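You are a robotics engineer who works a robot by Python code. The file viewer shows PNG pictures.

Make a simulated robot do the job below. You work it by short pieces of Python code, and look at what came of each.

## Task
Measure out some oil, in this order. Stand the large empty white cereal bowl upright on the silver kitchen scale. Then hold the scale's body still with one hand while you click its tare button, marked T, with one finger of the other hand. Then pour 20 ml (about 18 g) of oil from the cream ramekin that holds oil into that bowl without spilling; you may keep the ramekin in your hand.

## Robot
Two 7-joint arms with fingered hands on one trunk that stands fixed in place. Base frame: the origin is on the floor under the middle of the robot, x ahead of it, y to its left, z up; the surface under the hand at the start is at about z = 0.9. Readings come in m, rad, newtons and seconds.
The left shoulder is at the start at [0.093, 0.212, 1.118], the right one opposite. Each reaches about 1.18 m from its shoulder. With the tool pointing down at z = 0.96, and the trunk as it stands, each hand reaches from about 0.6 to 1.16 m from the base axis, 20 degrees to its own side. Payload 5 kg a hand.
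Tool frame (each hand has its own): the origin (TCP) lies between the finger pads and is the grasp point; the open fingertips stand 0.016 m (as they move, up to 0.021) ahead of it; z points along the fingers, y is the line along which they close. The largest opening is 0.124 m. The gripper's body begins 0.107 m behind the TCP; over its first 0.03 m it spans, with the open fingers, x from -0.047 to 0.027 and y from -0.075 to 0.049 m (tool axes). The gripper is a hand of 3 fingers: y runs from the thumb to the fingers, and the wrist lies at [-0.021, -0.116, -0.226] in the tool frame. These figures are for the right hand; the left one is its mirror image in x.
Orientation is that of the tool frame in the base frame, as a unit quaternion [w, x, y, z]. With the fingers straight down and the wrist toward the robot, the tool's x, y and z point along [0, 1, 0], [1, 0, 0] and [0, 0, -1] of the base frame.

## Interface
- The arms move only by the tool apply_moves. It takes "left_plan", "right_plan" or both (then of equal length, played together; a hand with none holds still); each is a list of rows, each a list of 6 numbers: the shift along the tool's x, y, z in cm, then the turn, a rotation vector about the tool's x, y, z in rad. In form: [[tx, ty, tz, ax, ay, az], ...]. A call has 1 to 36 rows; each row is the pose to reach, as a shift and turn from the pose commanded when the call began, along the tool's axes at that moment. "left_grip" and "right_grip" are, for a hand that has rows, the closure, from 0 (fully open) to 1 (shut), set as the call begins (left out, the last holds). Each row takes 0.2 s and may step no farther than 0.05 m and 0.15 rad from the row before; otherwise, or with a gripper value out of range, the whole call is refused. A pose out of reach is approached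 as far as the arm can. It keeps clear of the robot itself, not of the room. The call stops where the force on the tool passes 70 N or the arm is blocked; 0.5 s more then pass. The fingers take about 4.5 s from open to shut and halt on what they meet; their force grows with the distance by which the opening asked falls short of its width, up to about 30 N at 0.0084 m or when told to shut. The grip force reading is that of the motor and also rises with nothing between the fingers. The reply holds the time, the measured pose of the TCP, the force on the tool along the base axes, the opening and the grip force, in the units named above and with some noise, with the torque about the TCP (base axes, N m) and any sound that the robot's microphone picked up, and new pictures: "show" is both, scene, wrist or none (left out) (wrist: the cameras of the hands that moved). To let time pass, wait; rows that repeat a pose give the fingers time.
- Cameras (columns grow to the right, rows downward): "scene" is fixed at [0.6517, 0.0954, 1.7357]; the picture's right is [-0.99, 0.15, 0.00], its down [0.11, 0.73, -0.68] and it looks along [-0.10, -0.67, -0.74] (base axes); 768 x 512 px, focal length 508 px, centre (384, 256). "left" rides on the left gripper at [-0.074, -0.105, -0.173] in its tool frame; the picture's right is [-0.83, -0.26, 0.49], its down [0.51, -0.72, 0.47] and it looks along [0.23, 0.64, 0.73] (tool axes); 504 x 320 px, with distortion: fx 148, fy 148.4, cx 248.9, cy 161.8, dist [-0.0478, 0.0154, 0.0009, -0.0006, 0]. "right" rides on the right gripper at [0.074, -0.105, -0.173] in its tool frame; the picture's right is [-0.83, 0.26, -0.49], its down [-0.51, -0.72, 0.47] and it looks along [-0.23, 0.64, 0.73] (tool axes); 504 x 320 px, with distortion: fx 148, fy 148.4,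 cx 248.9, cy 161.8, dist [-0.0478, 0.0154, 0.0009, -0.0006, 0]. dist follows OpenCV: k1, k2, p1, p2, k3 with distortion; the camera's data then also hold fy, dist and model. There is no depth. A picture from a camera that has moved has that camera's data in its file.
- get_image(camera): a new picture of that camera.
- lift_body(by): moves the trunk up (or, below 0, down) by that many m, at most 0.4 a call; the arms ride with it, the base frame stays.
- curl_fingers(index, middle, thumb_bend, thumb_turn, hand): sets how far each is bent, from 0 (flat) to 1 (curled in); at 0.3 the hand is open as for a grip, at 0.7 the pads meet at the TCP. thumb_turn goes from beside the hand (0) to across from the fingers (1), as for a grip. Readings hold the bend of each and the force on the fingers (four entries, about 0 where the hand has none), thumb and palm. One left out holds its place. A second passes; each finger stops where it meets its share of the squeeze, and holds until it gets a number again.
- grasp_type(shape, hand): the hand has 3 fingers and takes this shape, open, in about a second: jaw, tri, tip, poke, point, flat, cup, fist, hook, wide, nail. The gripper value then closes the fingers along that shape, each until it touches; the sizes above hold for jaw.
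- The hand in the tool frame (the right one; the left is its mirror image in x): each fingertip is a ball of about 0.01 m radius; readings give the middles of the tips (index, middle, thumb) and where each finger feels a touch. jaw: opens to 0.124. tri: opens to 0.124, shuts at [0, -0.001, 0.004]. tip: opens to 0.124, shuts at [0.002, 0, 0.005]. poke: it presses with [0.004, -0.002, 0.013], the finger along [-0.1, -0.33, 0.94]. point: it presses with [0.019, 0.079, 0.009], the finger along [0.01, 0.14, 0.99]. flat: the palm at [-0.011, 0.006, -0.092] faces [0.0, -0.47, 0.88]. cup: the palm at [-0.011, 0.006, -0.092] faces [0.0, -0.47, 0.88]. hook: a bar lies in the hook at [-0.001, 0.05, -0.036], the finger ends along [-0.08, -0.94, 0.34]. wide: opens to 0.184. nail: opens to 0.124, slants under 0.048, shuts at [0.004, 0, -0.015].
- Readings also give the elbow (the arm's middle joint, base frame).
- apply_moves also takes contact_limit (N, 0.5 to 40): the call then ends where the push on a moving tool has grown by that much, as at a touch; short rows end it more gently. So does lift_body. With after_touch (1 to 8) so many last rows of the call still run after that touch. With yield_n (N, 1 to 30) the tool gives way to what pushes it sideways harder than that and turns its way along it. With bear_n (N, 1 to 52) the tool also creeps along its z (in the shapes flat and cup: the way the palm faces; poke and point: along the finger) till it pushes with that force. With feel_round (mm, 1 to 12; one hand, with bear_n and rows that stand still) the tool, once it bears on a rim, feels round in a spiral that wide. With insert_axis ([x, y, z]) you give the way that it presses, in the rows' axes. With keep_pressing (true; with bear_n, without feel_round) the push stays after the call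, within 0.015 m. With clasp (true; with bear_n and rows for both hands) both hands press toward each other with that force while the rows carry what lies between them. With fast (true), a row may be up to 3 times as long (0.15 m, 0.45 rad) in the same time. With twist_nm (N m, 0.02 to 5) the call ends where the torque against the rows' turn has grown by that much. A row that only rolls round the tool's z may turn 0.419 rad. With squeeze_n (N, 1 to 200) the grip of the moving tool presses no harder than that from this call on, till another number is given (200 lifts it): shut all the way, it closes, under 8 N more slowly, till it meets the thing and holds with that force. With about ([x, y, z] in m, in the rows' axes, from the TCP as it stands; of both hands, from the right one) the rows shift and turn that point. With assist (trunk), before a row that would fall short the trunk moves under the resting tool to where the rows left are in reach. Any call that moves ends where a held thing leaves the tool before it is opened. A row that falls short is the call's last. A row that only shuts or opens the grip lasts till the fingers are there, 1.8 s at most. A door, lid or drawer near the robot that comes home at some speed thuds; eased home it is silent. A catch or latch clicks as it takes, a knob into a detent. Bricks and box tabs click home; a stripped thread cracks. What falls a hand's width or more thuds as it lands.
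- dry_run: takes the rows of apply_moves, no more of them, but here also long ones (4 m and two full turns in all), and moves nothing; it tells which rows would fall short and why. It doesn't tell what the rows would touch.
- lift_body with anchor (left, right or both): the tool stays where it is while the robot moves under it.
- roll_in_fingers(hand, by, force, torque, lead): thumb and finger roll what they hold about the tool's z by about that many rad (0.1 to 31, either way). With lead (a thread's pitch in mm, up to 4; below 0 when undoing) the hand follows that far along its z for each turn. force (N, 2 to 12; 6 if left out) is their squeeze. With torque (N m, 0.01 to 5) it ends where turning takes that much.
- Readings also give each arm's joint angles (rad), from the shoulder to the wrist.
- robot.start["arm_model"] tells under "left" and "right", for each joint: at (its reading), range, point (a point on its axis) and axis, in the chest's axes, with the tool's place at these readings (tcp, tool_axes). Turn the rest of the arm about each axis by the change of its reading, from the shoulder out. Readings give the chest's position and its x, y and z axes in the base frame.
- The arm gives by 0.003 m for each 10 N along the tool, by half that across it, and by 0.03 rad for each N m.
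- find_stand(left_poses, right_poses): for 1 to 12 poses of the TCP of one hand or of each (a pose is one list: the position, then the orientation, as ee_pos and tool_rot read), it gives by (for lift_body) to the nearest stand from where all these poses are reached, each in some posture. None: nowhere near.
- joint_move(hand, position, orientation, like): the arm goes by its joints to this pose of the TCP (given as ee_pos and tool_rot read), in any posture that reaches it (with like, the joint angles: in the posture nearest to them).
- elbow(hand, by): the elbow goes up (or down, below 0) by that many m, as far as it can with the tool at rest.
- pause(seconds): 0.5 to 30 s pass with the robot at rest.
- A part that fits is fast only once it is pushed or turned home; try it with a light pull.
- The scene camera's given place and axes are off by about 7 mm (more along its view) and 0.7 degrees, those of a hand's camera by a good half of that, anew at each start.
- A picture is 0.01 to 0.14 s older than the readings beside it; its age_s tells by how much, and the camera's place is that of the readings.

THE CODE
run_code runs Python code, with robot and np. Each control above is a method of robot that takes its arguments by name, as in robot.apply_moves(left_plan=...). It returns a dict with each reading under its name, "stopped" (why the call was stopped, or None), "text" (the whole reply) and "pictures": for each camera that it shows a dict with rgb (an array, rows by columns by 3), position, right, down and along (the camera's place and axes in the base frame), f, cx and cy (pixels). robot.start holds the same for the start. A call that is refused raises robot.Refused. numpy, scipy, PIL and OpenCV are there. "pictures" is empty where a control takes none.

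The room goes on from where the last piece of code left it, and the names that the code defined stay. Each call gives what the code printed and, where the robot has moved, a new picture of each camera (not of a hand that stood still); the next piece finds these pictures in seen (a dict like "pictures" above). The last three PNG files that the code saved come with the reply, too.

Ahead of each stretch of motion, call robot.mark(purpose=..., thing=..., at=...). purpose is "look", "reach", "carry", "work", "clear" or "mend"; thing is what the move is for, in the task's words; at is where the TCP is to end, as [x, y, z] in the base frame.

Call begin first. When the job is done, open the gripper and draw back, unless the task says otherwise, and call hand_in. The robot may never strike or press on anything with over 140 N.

Request:
begin()

```text
The code runs in /workdir/runs/start0.
t: 0.0
left_ee_pos: [0.7563, -0.12, 1.1805]
left_tool_rot: [0.0, 0.707, 0.708, -0.001]
left_force: [0.0, -0.2, -0.6]
left_ft_torque: [-0.01, 0.0, 0.02]
left_gripper_width: 0.1238
left_grasp_force: 0.1
left_shape: jaw
left_bend: [0.3, 0.3, 0.3, 0.97]
left_finger forces: [0.0, 0.1, 0.0, 0.0, 0.0, 0.0]
left_fingertips: [[-0.0089, 0.0713, 0.0046], [0.0158, 0.0726, 0.0052], [-0.0004, -0.0729, 0.0016]]
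left_joint angles: [2.185, 0.143, -0.941, 1.602, 0.883, -2.011, 1.093]
left_elbow: [0.5693, 0.2497, 1.1436]
right_ee_pos: [0.4444, -0.535, 1.2597]
right_tool_rot: [0.0, 0.707, 0.707, 0.0]
right_force: [-0.2, -0.5, -0.3]
right_ft_torque: [-0.02, -0.02, 0.03]
right_gripper_width: 0.1238
right_grasp_force: 0.0
right_shape: jaw
right_bend: [0.3, 0.3, 0.3, 0.97]
right_finger forces: [0.0, 0.1, 0.1, 0.0, 0.1, 0.0]
right_fingertips: [[0.009, 0.0707, 0.0042], [-0.0165, 0.0715, 0.0051], [-0.0007, -0.0727, 0.0023]]
right_joint angles: [0.539, 1.52, 1.086, 2.007, 1.698, -1.925, 0.417]
right_elbow: [0.109, -0.692, 1.1241]
trunk travel left (down, up): [-0.308, 0.256]
chest position: [0.0756, -0.0006, 1.1287]
chest axes: [[0.8231, 0.0002, -0.5679], [-0.0002, 1.0, 0.0], [0.5679, 0.0001, 0.8231]]
at 0 s; pictures: scene, right, left
```

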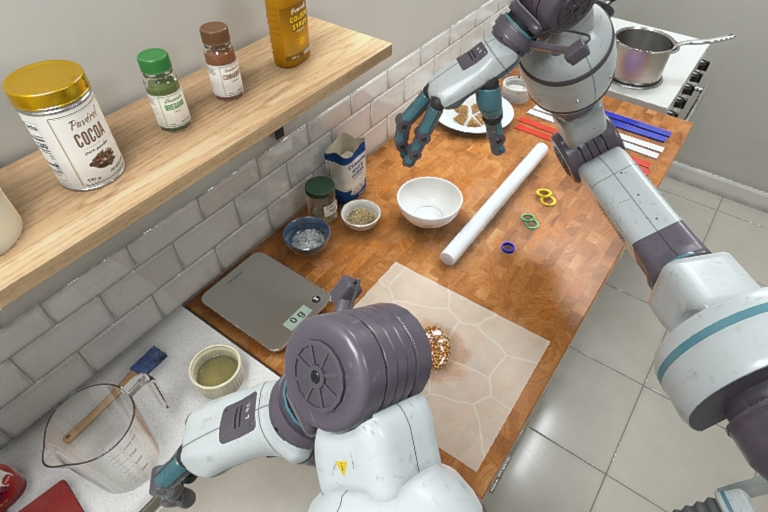

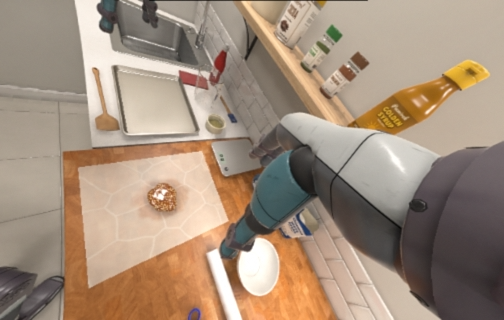

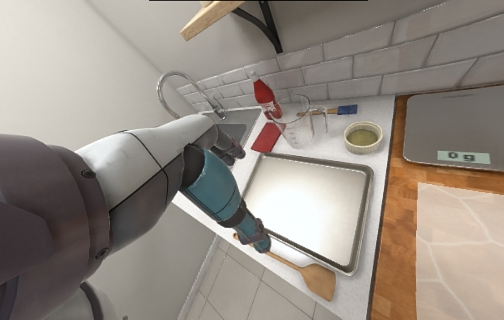

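```python
import numpy as np, cv2
from PIL import Image
s=robot.start
print(s.keys())
for k,v in s['pictures'].items():
    print(k,{a:(b if a!='rgb' else b.shape) for a,b in v.items()})
print(s['arm_model'])
def save(im,name,sc=2,box=None):
    im=np.asarray(im)
    if box: im=im[box[1]:box[3],box[0]:box[2]]
    Image.fromarray(cv2.resize(im,None,fx=sc,fy=sc,interpolation=cv2.INTER_CUBIC)).save(name)
save(s['pictures']['scene']['rgb'],'s.png',2)
save(s['pictures']['right']['rgb'],'r.png',3)
save(s['pictures']['left']['rgb'],'l.png',3)
```

```text
dict_keys(['stopped', 'text', 't', 'left_ee_pos', 'left_tool_rot', 'left_force', 'left_ft_torque', 'left_gripper_width', 'left_grasp_force', 'left_shape', 'left_bend', 'left_finger forces', 'left_fingertips', 'left_joint angles', 'left_elbow', 'right_ee_pos', 'right_tool_rot', 'right_force', 'right_ft_torque', 'right_gripper_width', 'right_grasp_force', 'right_shape', 'right_bend', 'right_finger forces', 'right_fingertips', 'right_joint angles', 'right_elbow', 'trunk travel left (down, up)', 'chest position', 'chest axes', 'pictures', 'arm_model'])
scene {'position': array([0.6517, 0.0954, 1.7357]), 'right': array([-0.9889,  0.1485,  0.    ]), 'down': array([ 0.1092,  0.727 , -0.678 ]), 'along': array([-0.1007, -0.6704, -0.7351]), 'f': 507.6, 'cx': 384.0, 'cy': 256.0, 'age_s': 0.021, 'rgb': (512, 768, 3)}
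right {'position': array([ 0.3392, -0.4617,  1.4321]), 'right': array([ 0.2612, -0.8296,  0.4935]), 'down': array([-0.7207, -0.5077, -0.472 ]), 'along': array([ 0.6421, -0.2324, -0.7305]), 'f': 148.0, 'cx': 248.9, 'cy': 161.8, 'fy': 148.4, 'dist': array([-0.0478,  0.0154,  0.0009, -0.0006,  0.    ]), 'model': 'radial', 'age_s': 0.027, 'rgb': (320, 504, 3)}
left {'position': array([ 0.652 , -0.1939,  1.3538]), 'right': array([-0.2615, -0.8304, -0.4919]), 'down': array([-0.7221,  0.5065, -0.4711]), 'along': array([ 0.6404,  0.232 , -0.7321]), 'f': 148.0, 'cx': 248.9, 'cy': 161.8, 'fy': 148.4, 'dist': array([-0.0478,  0.0154,  0.0009, -0.0006,  0.    ]), 'model': 'radial', 'age_s': 0.039, 'rgb': (320, 504, 3)}
{'left': {'at': [2.18568, 0.14294, -0.94003, 1.60256, 0.88401, -2.0101, 1.0924], 'range': [[-1.15192, 2.96706], [-0.40143, 2.56563], [-2.56563, 2.56563], [0.03491, 2.51327], [-2.86234, 2.86234], [-2.00713, 2.00713], [-3.00197, 3.00197]], 'point': [[0.02, 0.1279, 0.0], [0.02, 0.2117, 0.0], [0.136, 0.2322, 0.082], [0.3979, 0.2511, 0.2929], [0.3882, 0.1418, 0.3888], [0.3066, -0.0995, 0.5479], [0.3588, -0.0995, 0.5305]], 'axis': [[0.0, -1.0, 0.0], [-0.5769, 0.0, 0.8168], [-0.8085, -0.1424, -0.5711], [0.5345, -0.5837, -0.6112], [0.2718, 0.8035, -0.5297], [-0.2799, -0.4606, -0.8423], [-0.9489, -0.0003, 0.3155]], 'slides': [False, False, False, False, False, False, False], 'tcp': [0.53, -0.1208, 0.4281], 'tool_axes': [[-0.0004, 1.0, -0.0001], [0.823, 0.0004, 0.568], [0.568, 0.0001, -0.823]]}, 'right': {'at': [0.53966, 1.52036, 1.08525, 2.00678, 1.69821, -1.92475, 0.41783], 'range': [[-1.15192, 2.96706], [-0.40143, 2.56563], [-2.56563, 2.56563], [0.03491, 2.51327], [-2.86234, 2.86234], [-2.00713, 2.00713], [-3.00197, 3.00197]], 'point': [[0.02, -0.128, 0.0], [0.02, -0.2117, 0.0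], [0.0237, -0.3551, -0.0062], [0.0305, -0.6911, 0.0151], [0.0221, -0.6704, 0.1592], [0.0042, -0.556, 0.4362], [0.0565, -0.556, 0.4189]], 'axis': [[0.0, -1.0, 0.0], [-0.8578, 0.0, -0.5139], [0.0259, -0.9987, -0.0433], [-0.9982, -0.0236, -0.0546], [-0.0595, 0.3812, 0.9226], [0.1278, -0.9137, 0.3858], [0.9493, 0.0, -0.3144]], 'slides': [False, False, False, False, False, False, False], 'tcp': [0.2278, -0.5346, 0.3166], 'tool_axes': [[-0.0003, 1.0, -0.0007], [0.8224, 0.0006, 0.5689], [0.5689, -0.0005, -0.8224]]}}
at 0 s; pictures: s.png, r.png, l.png
```

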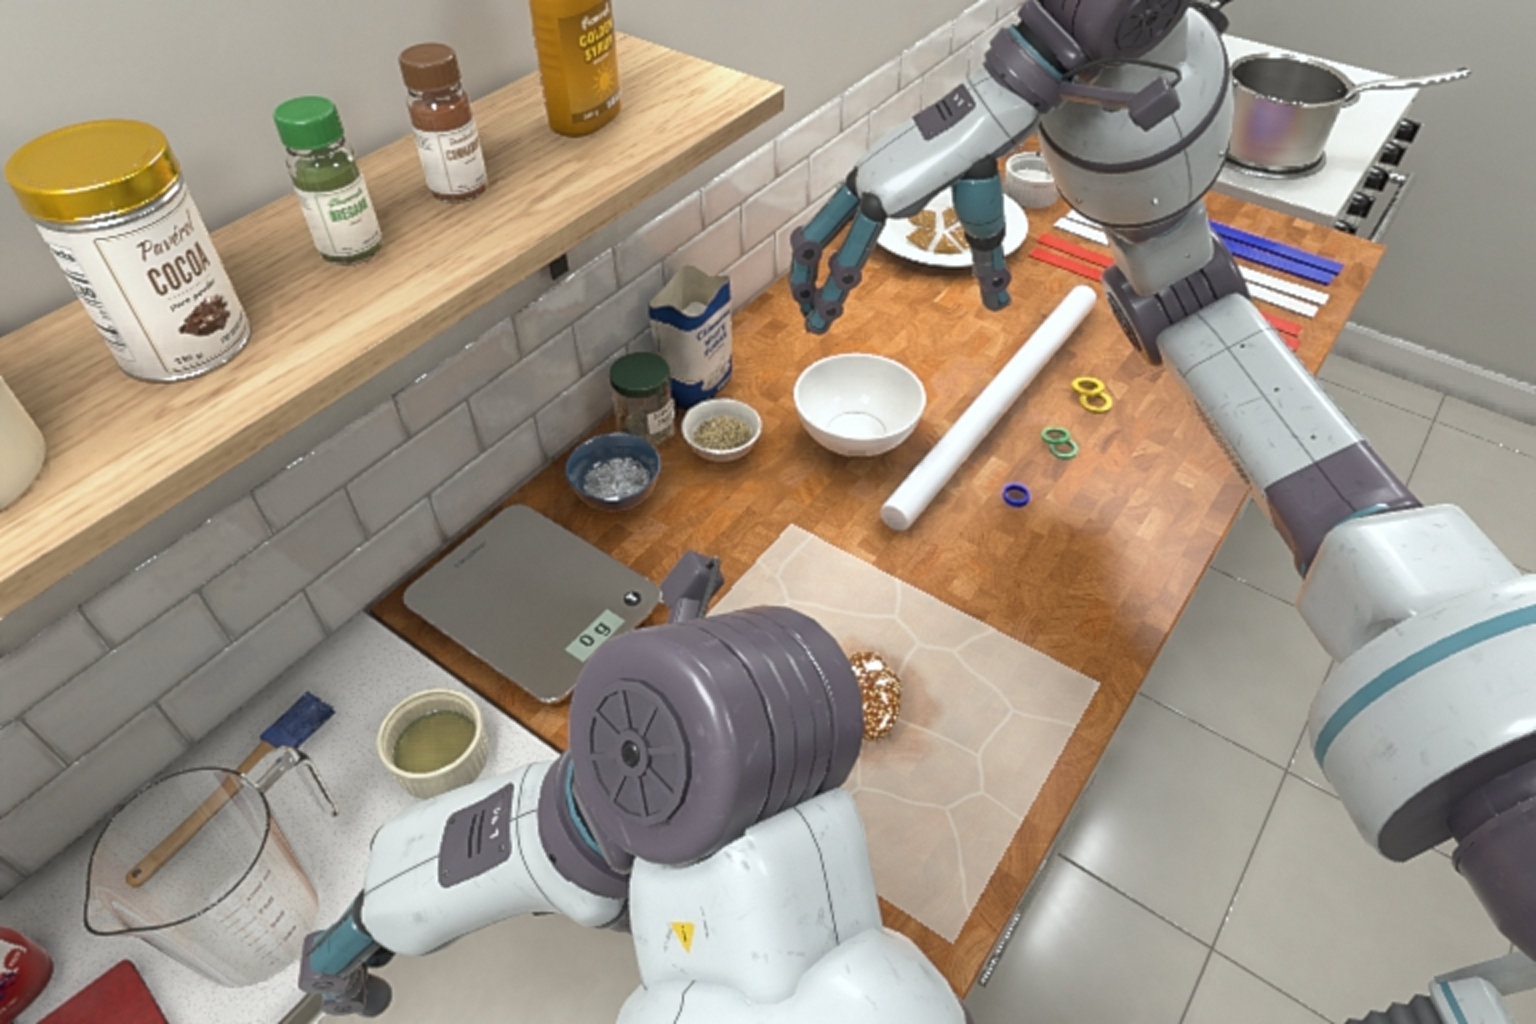

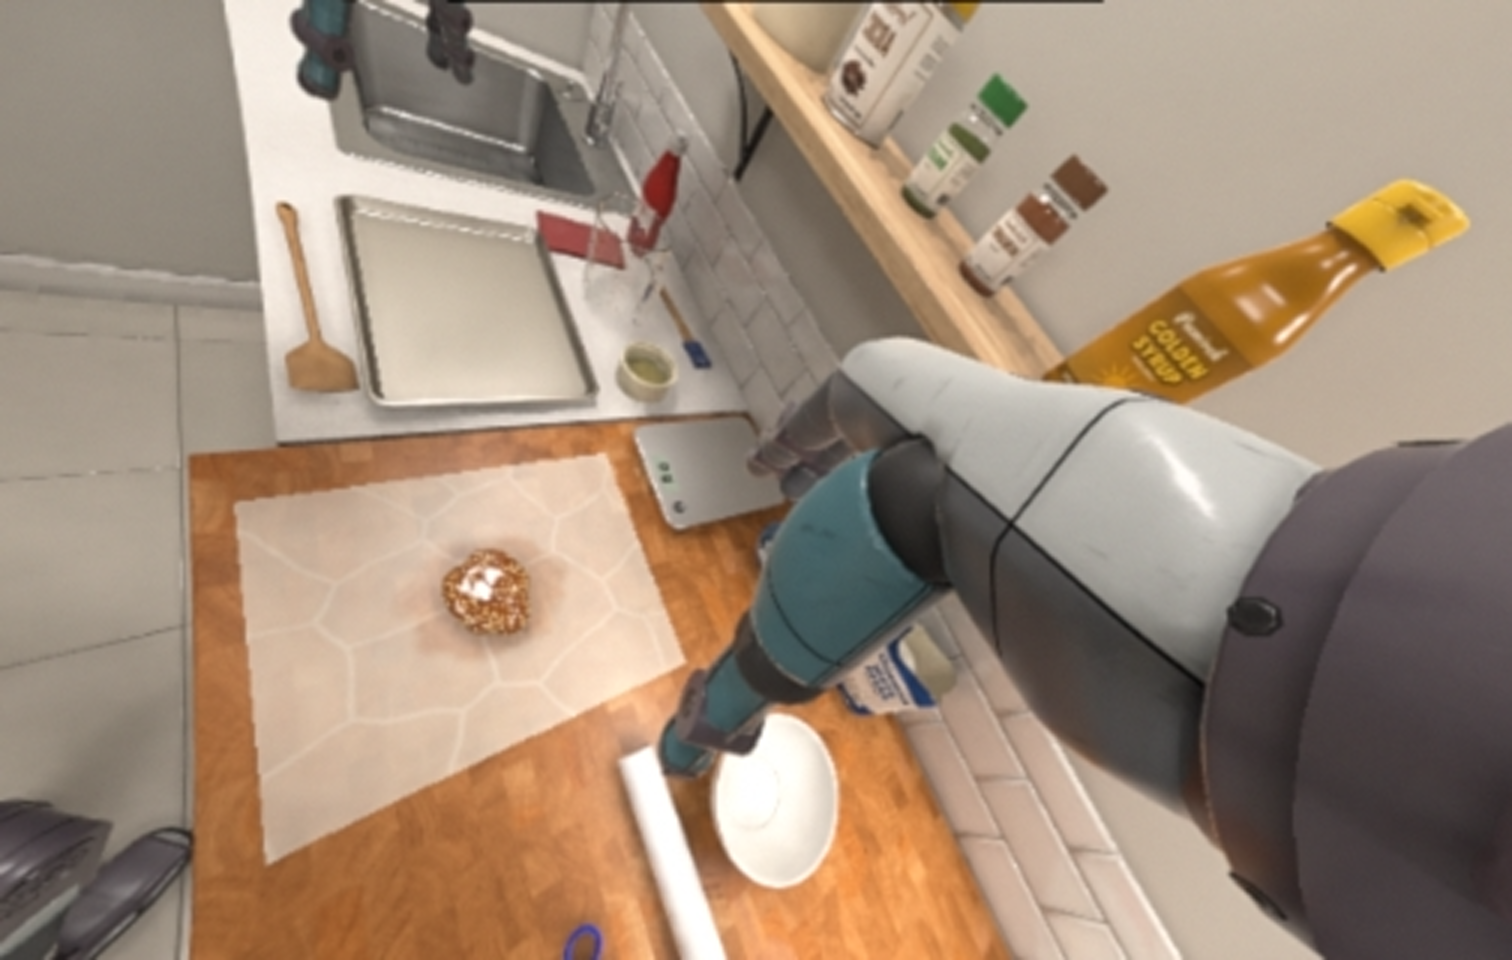

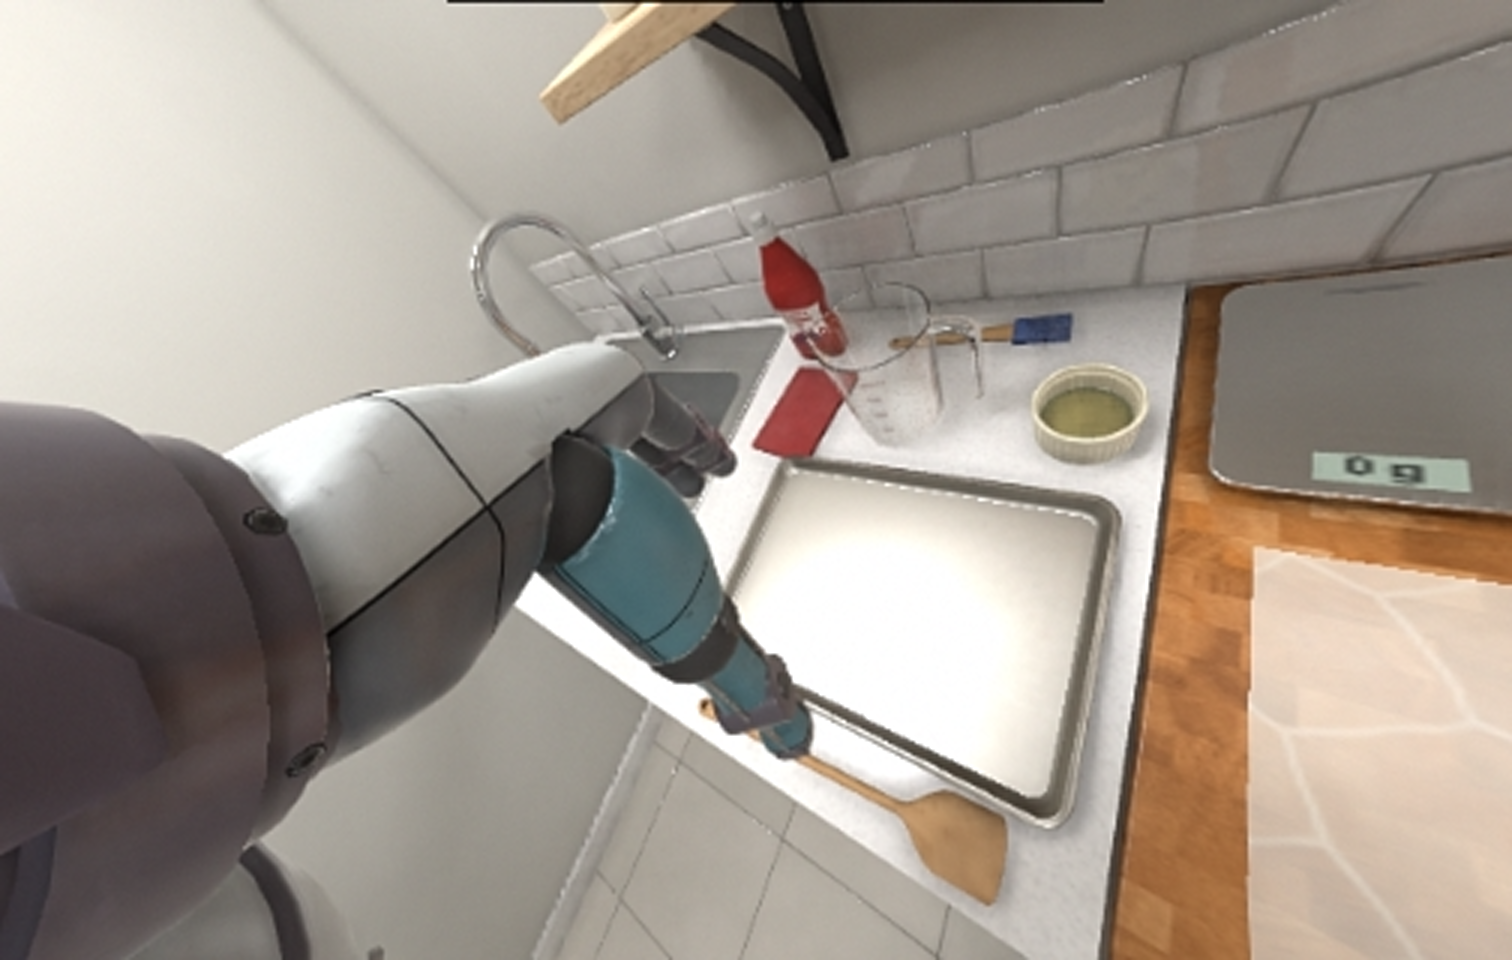

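```python
from scipy.spatial.transform import Rotation as Rot
np.set_printoptions(precision=4,suppress=True,linewidth=160)
P0=s['pictures']
def ray(c,u,v):
    if 'dist' in c:
        K=np.array([[c['f'],0,c['cx']],[0,c['fy'],c['cy']],[0,0,1.]])
        x,y=cv2.undistortPointsIter(np.array([[[u,v]]],float),K,np.array(c['dist']),None,None,(3,100,1e-9))[0,0]
    else:
        x,y=(u-c['cx'])/c['f'],(v-c['cy'])/c['f']
    d=x*np.array(c['right'])+y*np.array(c['down'])+np.array(c['along'])
    return np.array(c['position']),d/np.linalg.norm(d)
def onz(c,u,v,z):
    o,d=ray(c,u,v); return o+d*(z-o[2])/d[2]
def proj(c,p):
    p=np.atleast_2d(p)-np.array(c['position'])
    X=p@np.array(c['right']);Y=p@np.array(c['down']);Z=p@np.array(c['along'])
    x=X/Z;y=Y/Z
    if 'dist' in c:
        k1,k2,p1,p2,k3=c['dist'];r2=x*x+y*y;f=1+k1*r2+k2*r2*r2+k3*r2**3
        xd=x*f+2*p1*x*y+p2*(r2+2*x*x);yd=y*f+p1*(r2+2*y*y)+2*p2*x*y
        return np.stack([c['f']*xd+c['cx'],c['fy']*yd+c['cy']],-1)
    return np.stack([c['f']*x+c['cx'],c['f']*y+c['cy']],-1)
def tri(*obs):
    A=np.zeros((3,3));b=np.zeros(3);L=[]
    for c,u,v in obs:
        o,d=ray(c,u,v);M=np.eye(3)-np.outer(d,d);A+=M;b+=M@o;L.append((o,M))
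    p=np.linalg.solve(A,b)
    return p,[round(float(np.linalg.norm(M@(p-o))),4) for o,M in L]
S,R_,L_=P0['scene'],P0['right'],P0['left']
print('T',tri((S,316,299),(R_,679/3,507/3)))
print('disp',tri((S,298,317),(R_,665/3,472/3),(L_,1390/3,470/3)))
print('paper corner',tri((S,396,262),(R_,685/3,662/3)))
print('paper corner',tri((S,550,342),(R_,268/3,863/3)))
print('paper corner',tri((S,476,471),(R_,236/3,503/3)))
print('paper corner',tri((L_,1254/3,547/3),(R_,608/3,454/3)))
print('counter back',tri((S,184,305),(L_,1188/3,286/3)))
print('ring',tri((S,508,247),(R_,583/3,945/3)))
for n,uv in dict(front1=(482,500),front2=(692,123),back1=(184,305),back2=(392,138),seam=(280,376),back0=(0,447)).items(): print(n,onz(S,*uv,0.9))
save(S['rgb'],'s1.png',5,(170,220,400,410))
save(S['rgb'],'s2.png',5,(280,120,520,290))
save(L_['rgb'],'l1.png',6,(290,70,504,200))
```

```text
T (array([ 0.6911, -0.5445,  0.9237]), [0.0041, 0.0041])
disp (array([ 0.7317, -0.504 ,  0.9222]), [0.0052, 0.0032, 0.004])
paper corner (array([ 0.5119, -0.6347,  0.9066]), [0.0045, 0.0045])
paper corner (array([ 0.2562, -0.3871,  0.9122]), [0.0025, 0.0025])
paper corner (array([ 0.4601, -0.1749,  0.9084]), [0.0028, 0.0028])
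paper corner (array([ 0.7273, -0.4215,  0.8918]), [0.0005, 0.0005])
counter back (array([ 0.9572, -0.5714,  0.9163]), [0.0058, 0.0058])
ring (array([ 0.2625, -0.627 ,  0.926 ]), [0.0044, 0.0044])
front1 [ 0.4633 -0.1348  0.9   ]
front2 [-0.4417 -1.0601  0.9   ]
back1 [ 0.9643 -0.5923  0.9   ]
back2 [ 0.4467 -1.1159  0.9   ]
seam [ 0.7709 -0.3983  0.9   ]
back0 [ 1.2328 -0.3343  0.9   ]
at 0 s; pictures: s1.png, s2.png, l1.png
```

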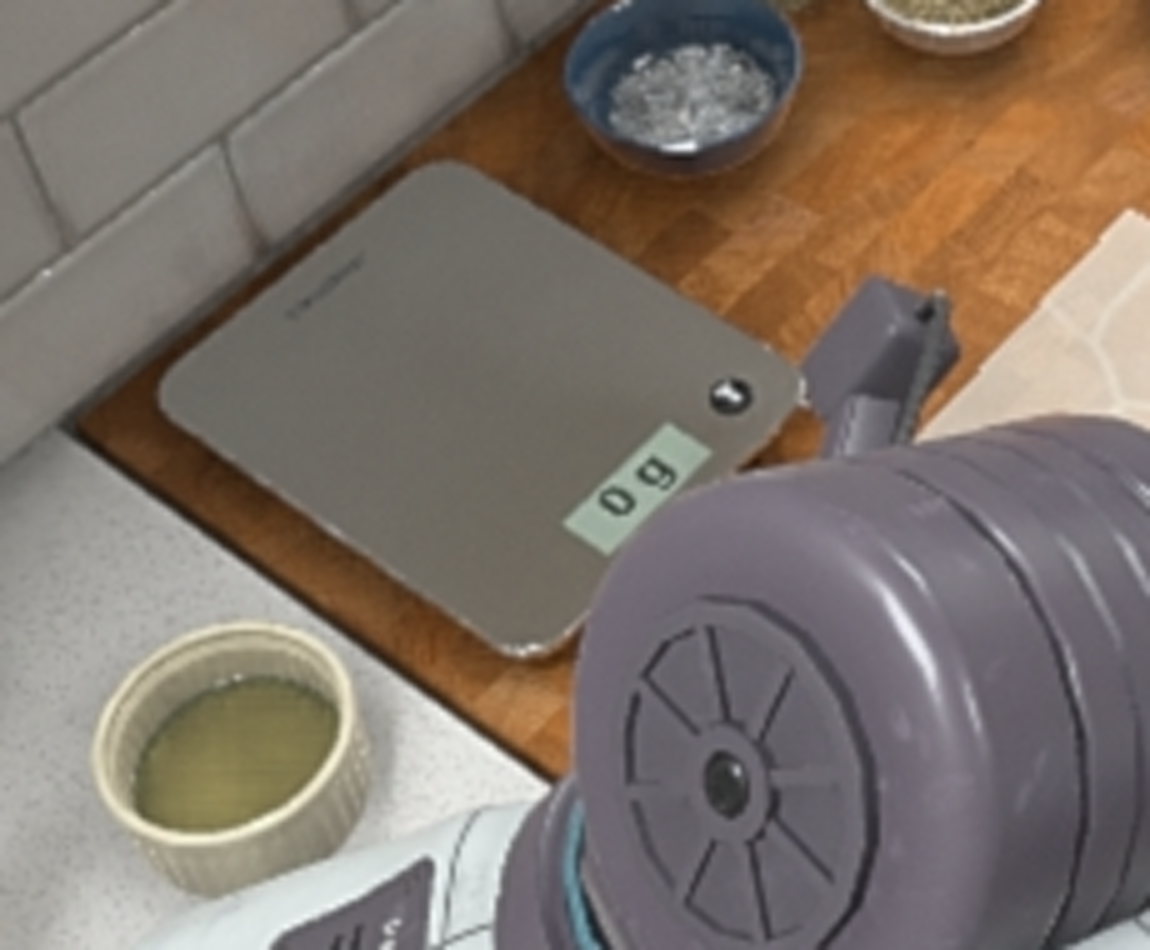

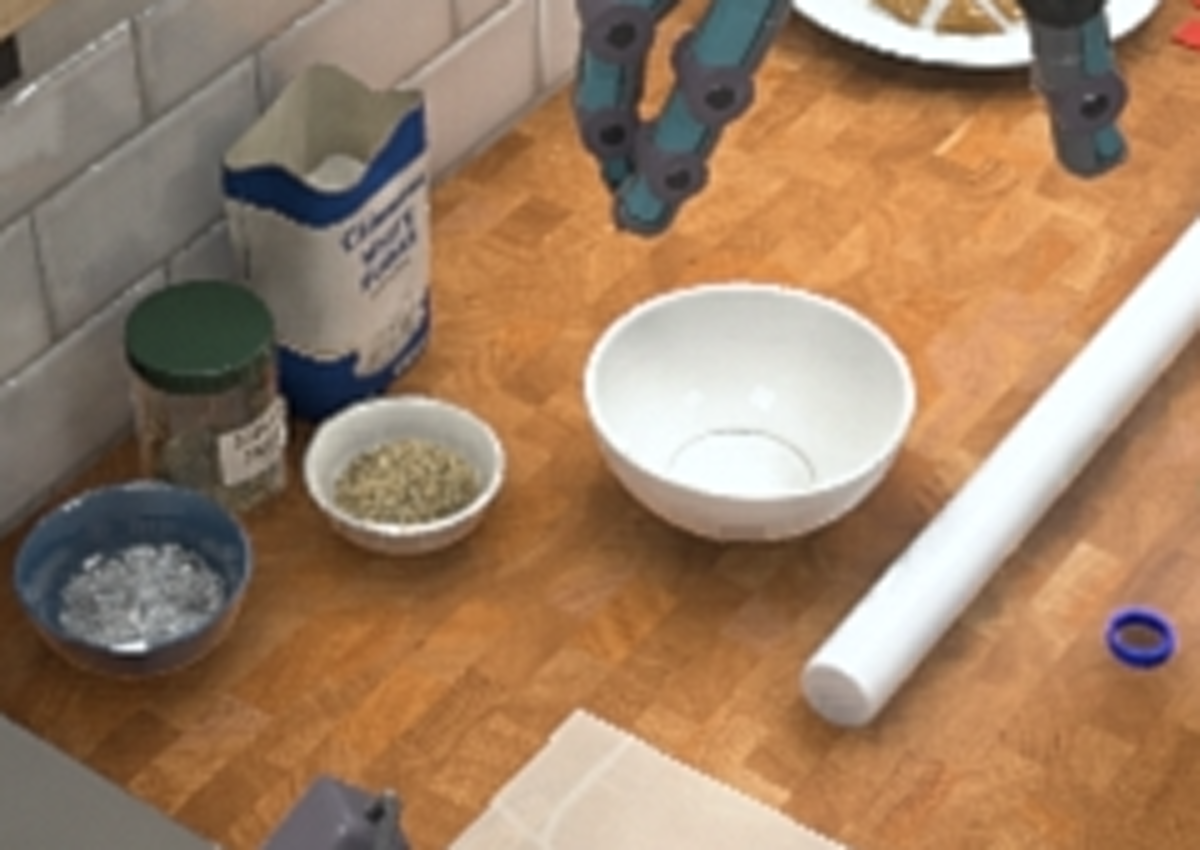

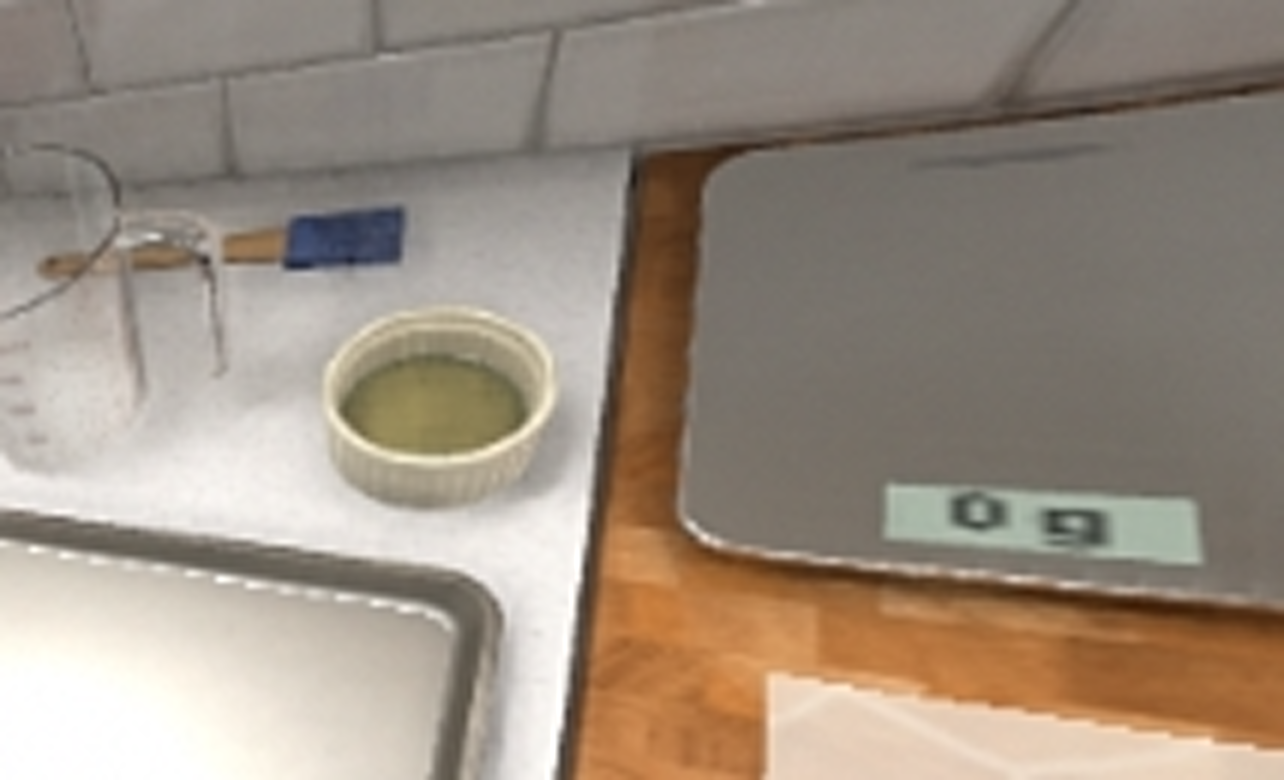

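```python
from scipy.optimize import least_squares
q2=np.sqrt(.5)
EA=np.array([q2,-q2,0]);EB=np.array([q2,q2,0]);EZ=np.array([0,0,1.])
C=np.stack([EA,EB,EZ],1) # counter->base
def toC(p): return np.asarray(p)@C
def toB(p): return np.asarray(p)@C.T
def topview(c,z,a0,a1,b0,b1,res=0.001,grid=0.05):
    aa=np.arange(a1,a0,-res);bb=np.arange(b1,b0,-res)
    A,B=np.meshgrid(aa,bb,indexing='ij')
    P=toB(np.stack([A,B,np.full_like(A,z)],-1).reshape(-1,3))
    uv=proj(c,P).reshape(A.shape+(2,)).astype(np.float32)
    im=cv2.remap(np.ascontiguousarray(c['rgb']),uv[...,0],uv[...,1],cv2.INTER_CUBIC)
    if grid:
        for a in np.arange(np.ceil(a0/grid)*grid,a1,grid):
            r=int((a1-a)/res); im[r:r+1,::3]=(0,255,255); cv2.putText(im,'%.2f'%a,(2,r-2),0,.4,(255,255,0),1)
        for b in np.arange(np.ceil(b0/grid)*grid,b1,grid):
            r=int((b1-b)/res); im[::3,r:r+1]=(0,255,255); cv2.putText(im,'%.2f'%b,(r+2,12),0,.4,(255,255,0),1)
    return im
Image.fromarray(topview(S,0.905,0.4,1.2,-0.6,0.7)).save('t.png')
def px(box,sc,pts): return [((u+.5)/sc-.5+box[0],(v+.5)/sc-.5+box[1]) for u,v in pts]
def fitcircle(obs,x0,z=None):
    def f(x):
        r=[]
        for c,pts in obs:
            for u,v in pts:
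                p=onz(c,u,v,x[2] if z is None else z); r.append(np.hypot(p[0]-x[0],p[1]-x[1])-x[3])
        return r
    o=least_squares(f,x0); return o.x,np.abs(o.fun).max()
bS=px((280,120),5,[(584,385),(740,282),(915,400),(750,502),(630,312),(860,315),(640,468),(860,475)])
bR=px((0,0),3,[(838,790),(780,886),(712,795),(782,714),(822,742),(822,858),(730,855)])
print('bowl',fitcircle([(S,bS),(R_,bR)],[.45,-.72,.96,.07]))
rS=px((170,220),5,[(94,760),(245,622),(356,720),(200,846),(140,665),(320,645),(310,805),(125,820)])
rL=px((290,70),6,[(323,390),(450,307),(556,385),(440,467),(360,332),(525,332),(525,440),(355,443)])
print('ram',fitcircle([(S,rS),(L_,rL)],[.88,-.38,.95,.045]))
for n,uv in dict(a=(440,140),b=(140,395),c=(520,672),d=(825,385),T=(731,396)).items():
    print(n,toC(onz(S,*px((170,220),5,[uv])[0],0.922)))
print('oregano',toC(tri((S,174,127),(R_,920/3,205/3))[0]))
print('oregano top',toC(tri((S,153,55),(R_,1012/3,90/3))[0]))
save(R_['rgb'],'r1.png',7,(190,100,320,200))
save(R_['rgb'],'r2.png',7,(190,200,330,310))
```

```text
bowl (array([ 0.4137, -0.7538,  0.9801,  0.0746]), np.float64(0.008404275621625448))
ram (array([ 0.8701, -0.3914,  0.9684,  0.0428]), np.float64(0.005068554898163838))
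a [1.0794 0.0707 0.922 ]
b [1.073  0.2433 0.922 ]
c [0.857  0.2447 0.922 ]
d [0.8533 0.0746 0.922 ]
T [0.8803 0.1015 0.922 ]
oregano [0.9997 0.2061 1.3342]
oregano top [0.9938 0.204  1.4373]
at 0 s; pictures: t.png, r1.png, r2.png
```

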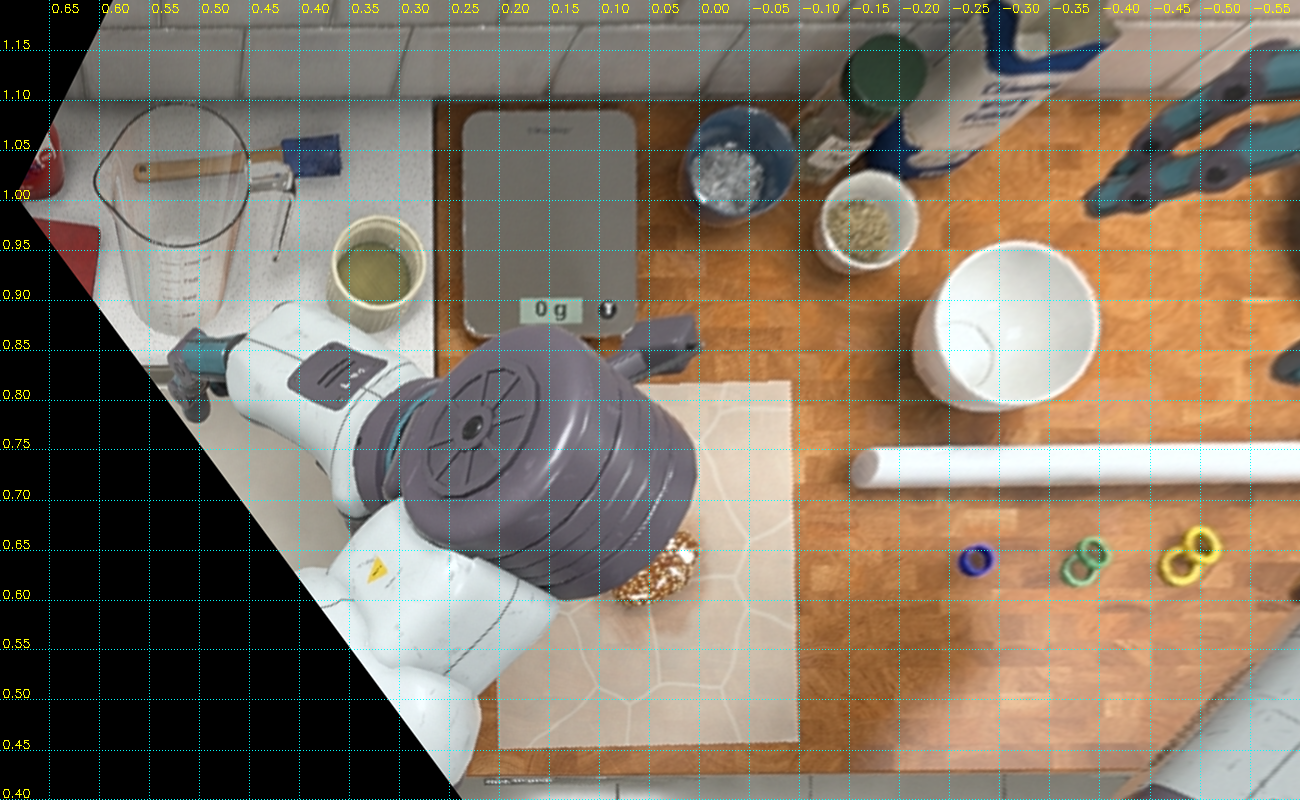

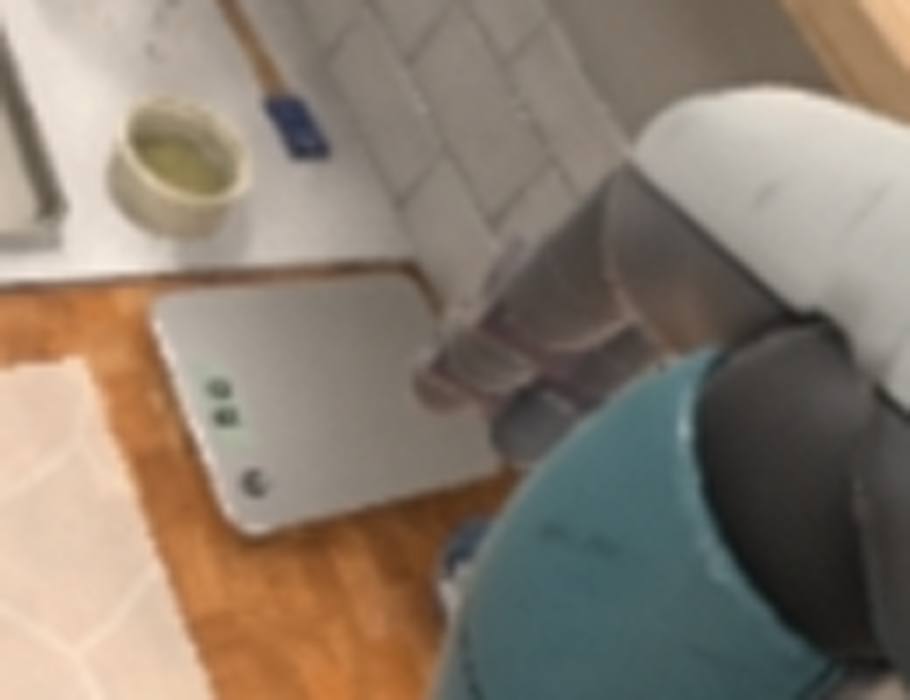

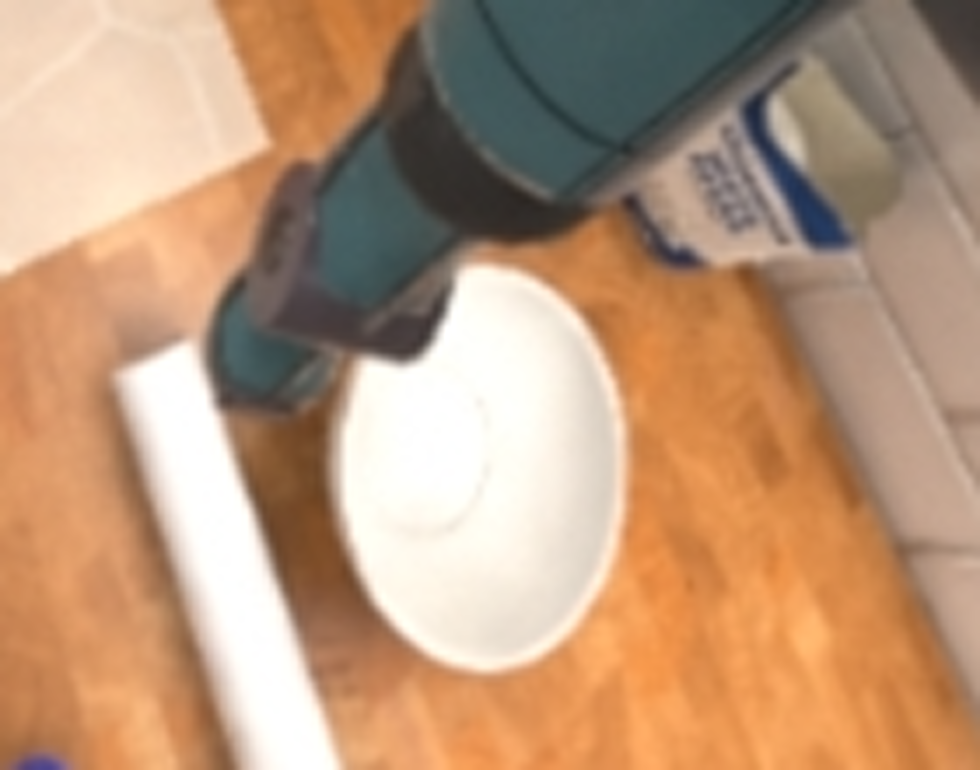

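```python
def Rq(q): return Rot.from_quat([q[1],q[2],q[3],q[0]]).as_matrix()
def qR(R):
    q=Rot.from_matrix(R).as_quat(); return [float(q[3]),float(q[0]),float(q[1]),float(q[2])]
def pose(r,h): return np.array(r[h+'_ee_pos']),Rq(r[h+'_tool_rot'])
p,Rr=pose(s,'right')
def ontool(c,u,v,p,R,x):
    o,d=ray(c,u,v);o=R.T@(o-p);d=R.T@d
    return o+d*(x-o[0])/d[0]
for n,(u,v,x) in dict(mcp=(872,208,.015),pip=(845,278,.024),dip=(831,311,.02),tip=(817,323,.009),tb=(975,185,0),t1=(985,245,0),t2=(998,280,.012),tt=(995,298,0)).items():
    print(n,ontool(S,u/2,v/2,p,Rr,x))
for h in ['right','left']:
    p,Rr=pose(s,h)
    T=np.array(s[h+'_fingertips'])@Rr.T+p
    print(h,proj(S,T),proj(P0[h],T),proj(R_,T))
# average several frames for less grain
def avg(cam,n=6):
    cs=[robot.get_image(camera=cam) for i in range(n)]
    c=dict(cs[-1]['pictures'][cam]); c['rgb']=np.mean([x['pictures'][cam]['rgb'] for x in cs],0).astype(np.uint8); return c
r=robot.get_image(camera='scene'); print(r.keys(), r['text'][:300])
save(S['rgb'],'s1.png',5,(380,0,640,190))
save(S['rgb'],'s2.png',4,(130,260,450,512))
print('shelf corner', [toC(onz(S,391,43,z)) for z in (1.32,1.335,1.35)],[toC(onz(S,0,290,z)) for z in (1.32,1.335,1.35)], [toC(onz(S,391,55,z)) for z in (1.29,1.30,1.31)])
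```

```text
mcp [ 0.015   0.0418 -0.1009]
pip [ 0.024   0.06   -0.0514]
dip [ 0.02    0.068  -0.0205]
tip [ 0.009   0.076  -0.0022]
tb [ 0.     -0.0361 -0.1034]
t1 [ 0.     -0.0516 -0.053 ]
t2 [ 0.012  -0.062  -0.0292]
tt [ 0.     -0.0677 -0.0037]
right [[411.738  164.5684]
 [408.225  155.2802]
 [499.8062 151.6214]] [[255.8892 155.5806]
 [267.4141 162.9387]
 [234.4768 247.1919]] [[255.8892 155.5806]
 [267.4141 162.9387]
 [234.4768 247.1919]]
left [[190.679  475.9689]
 [187.0648 500.5397]
 [325.5624 462.3828]] [[241.7711 156.0556]
 [230.497  162.8736]
 [263.7379 247.6721]] [[156.2147  26.9912]
 [148.3315  21.2023]
 [109.8921  29.9206]]
dict_keys(['stopped', 'text', 'taken', 'pictures']) taken
shelf corner [array([ 0.9239, -0.2112,  1.32  ]), array([ 0.9047, -0.1845,  1.335 ]), array([ 0.8856, -0.1578,  1.35  ])] [array([0.9164, 0.4984, 1.32  ]), array([0.8975, 0.4995, 1.335 ]), array([0.8786, 0.5006, 1.35  ])] [array([ 0.9328, -0.224 ,  1.29  ]), array([ 0.9207, -0.2071,  1.3   ]), array([ 0.9086, -0.1902,  1.31  ])]
at 0 s; pictures: s1.png, s2.png
```

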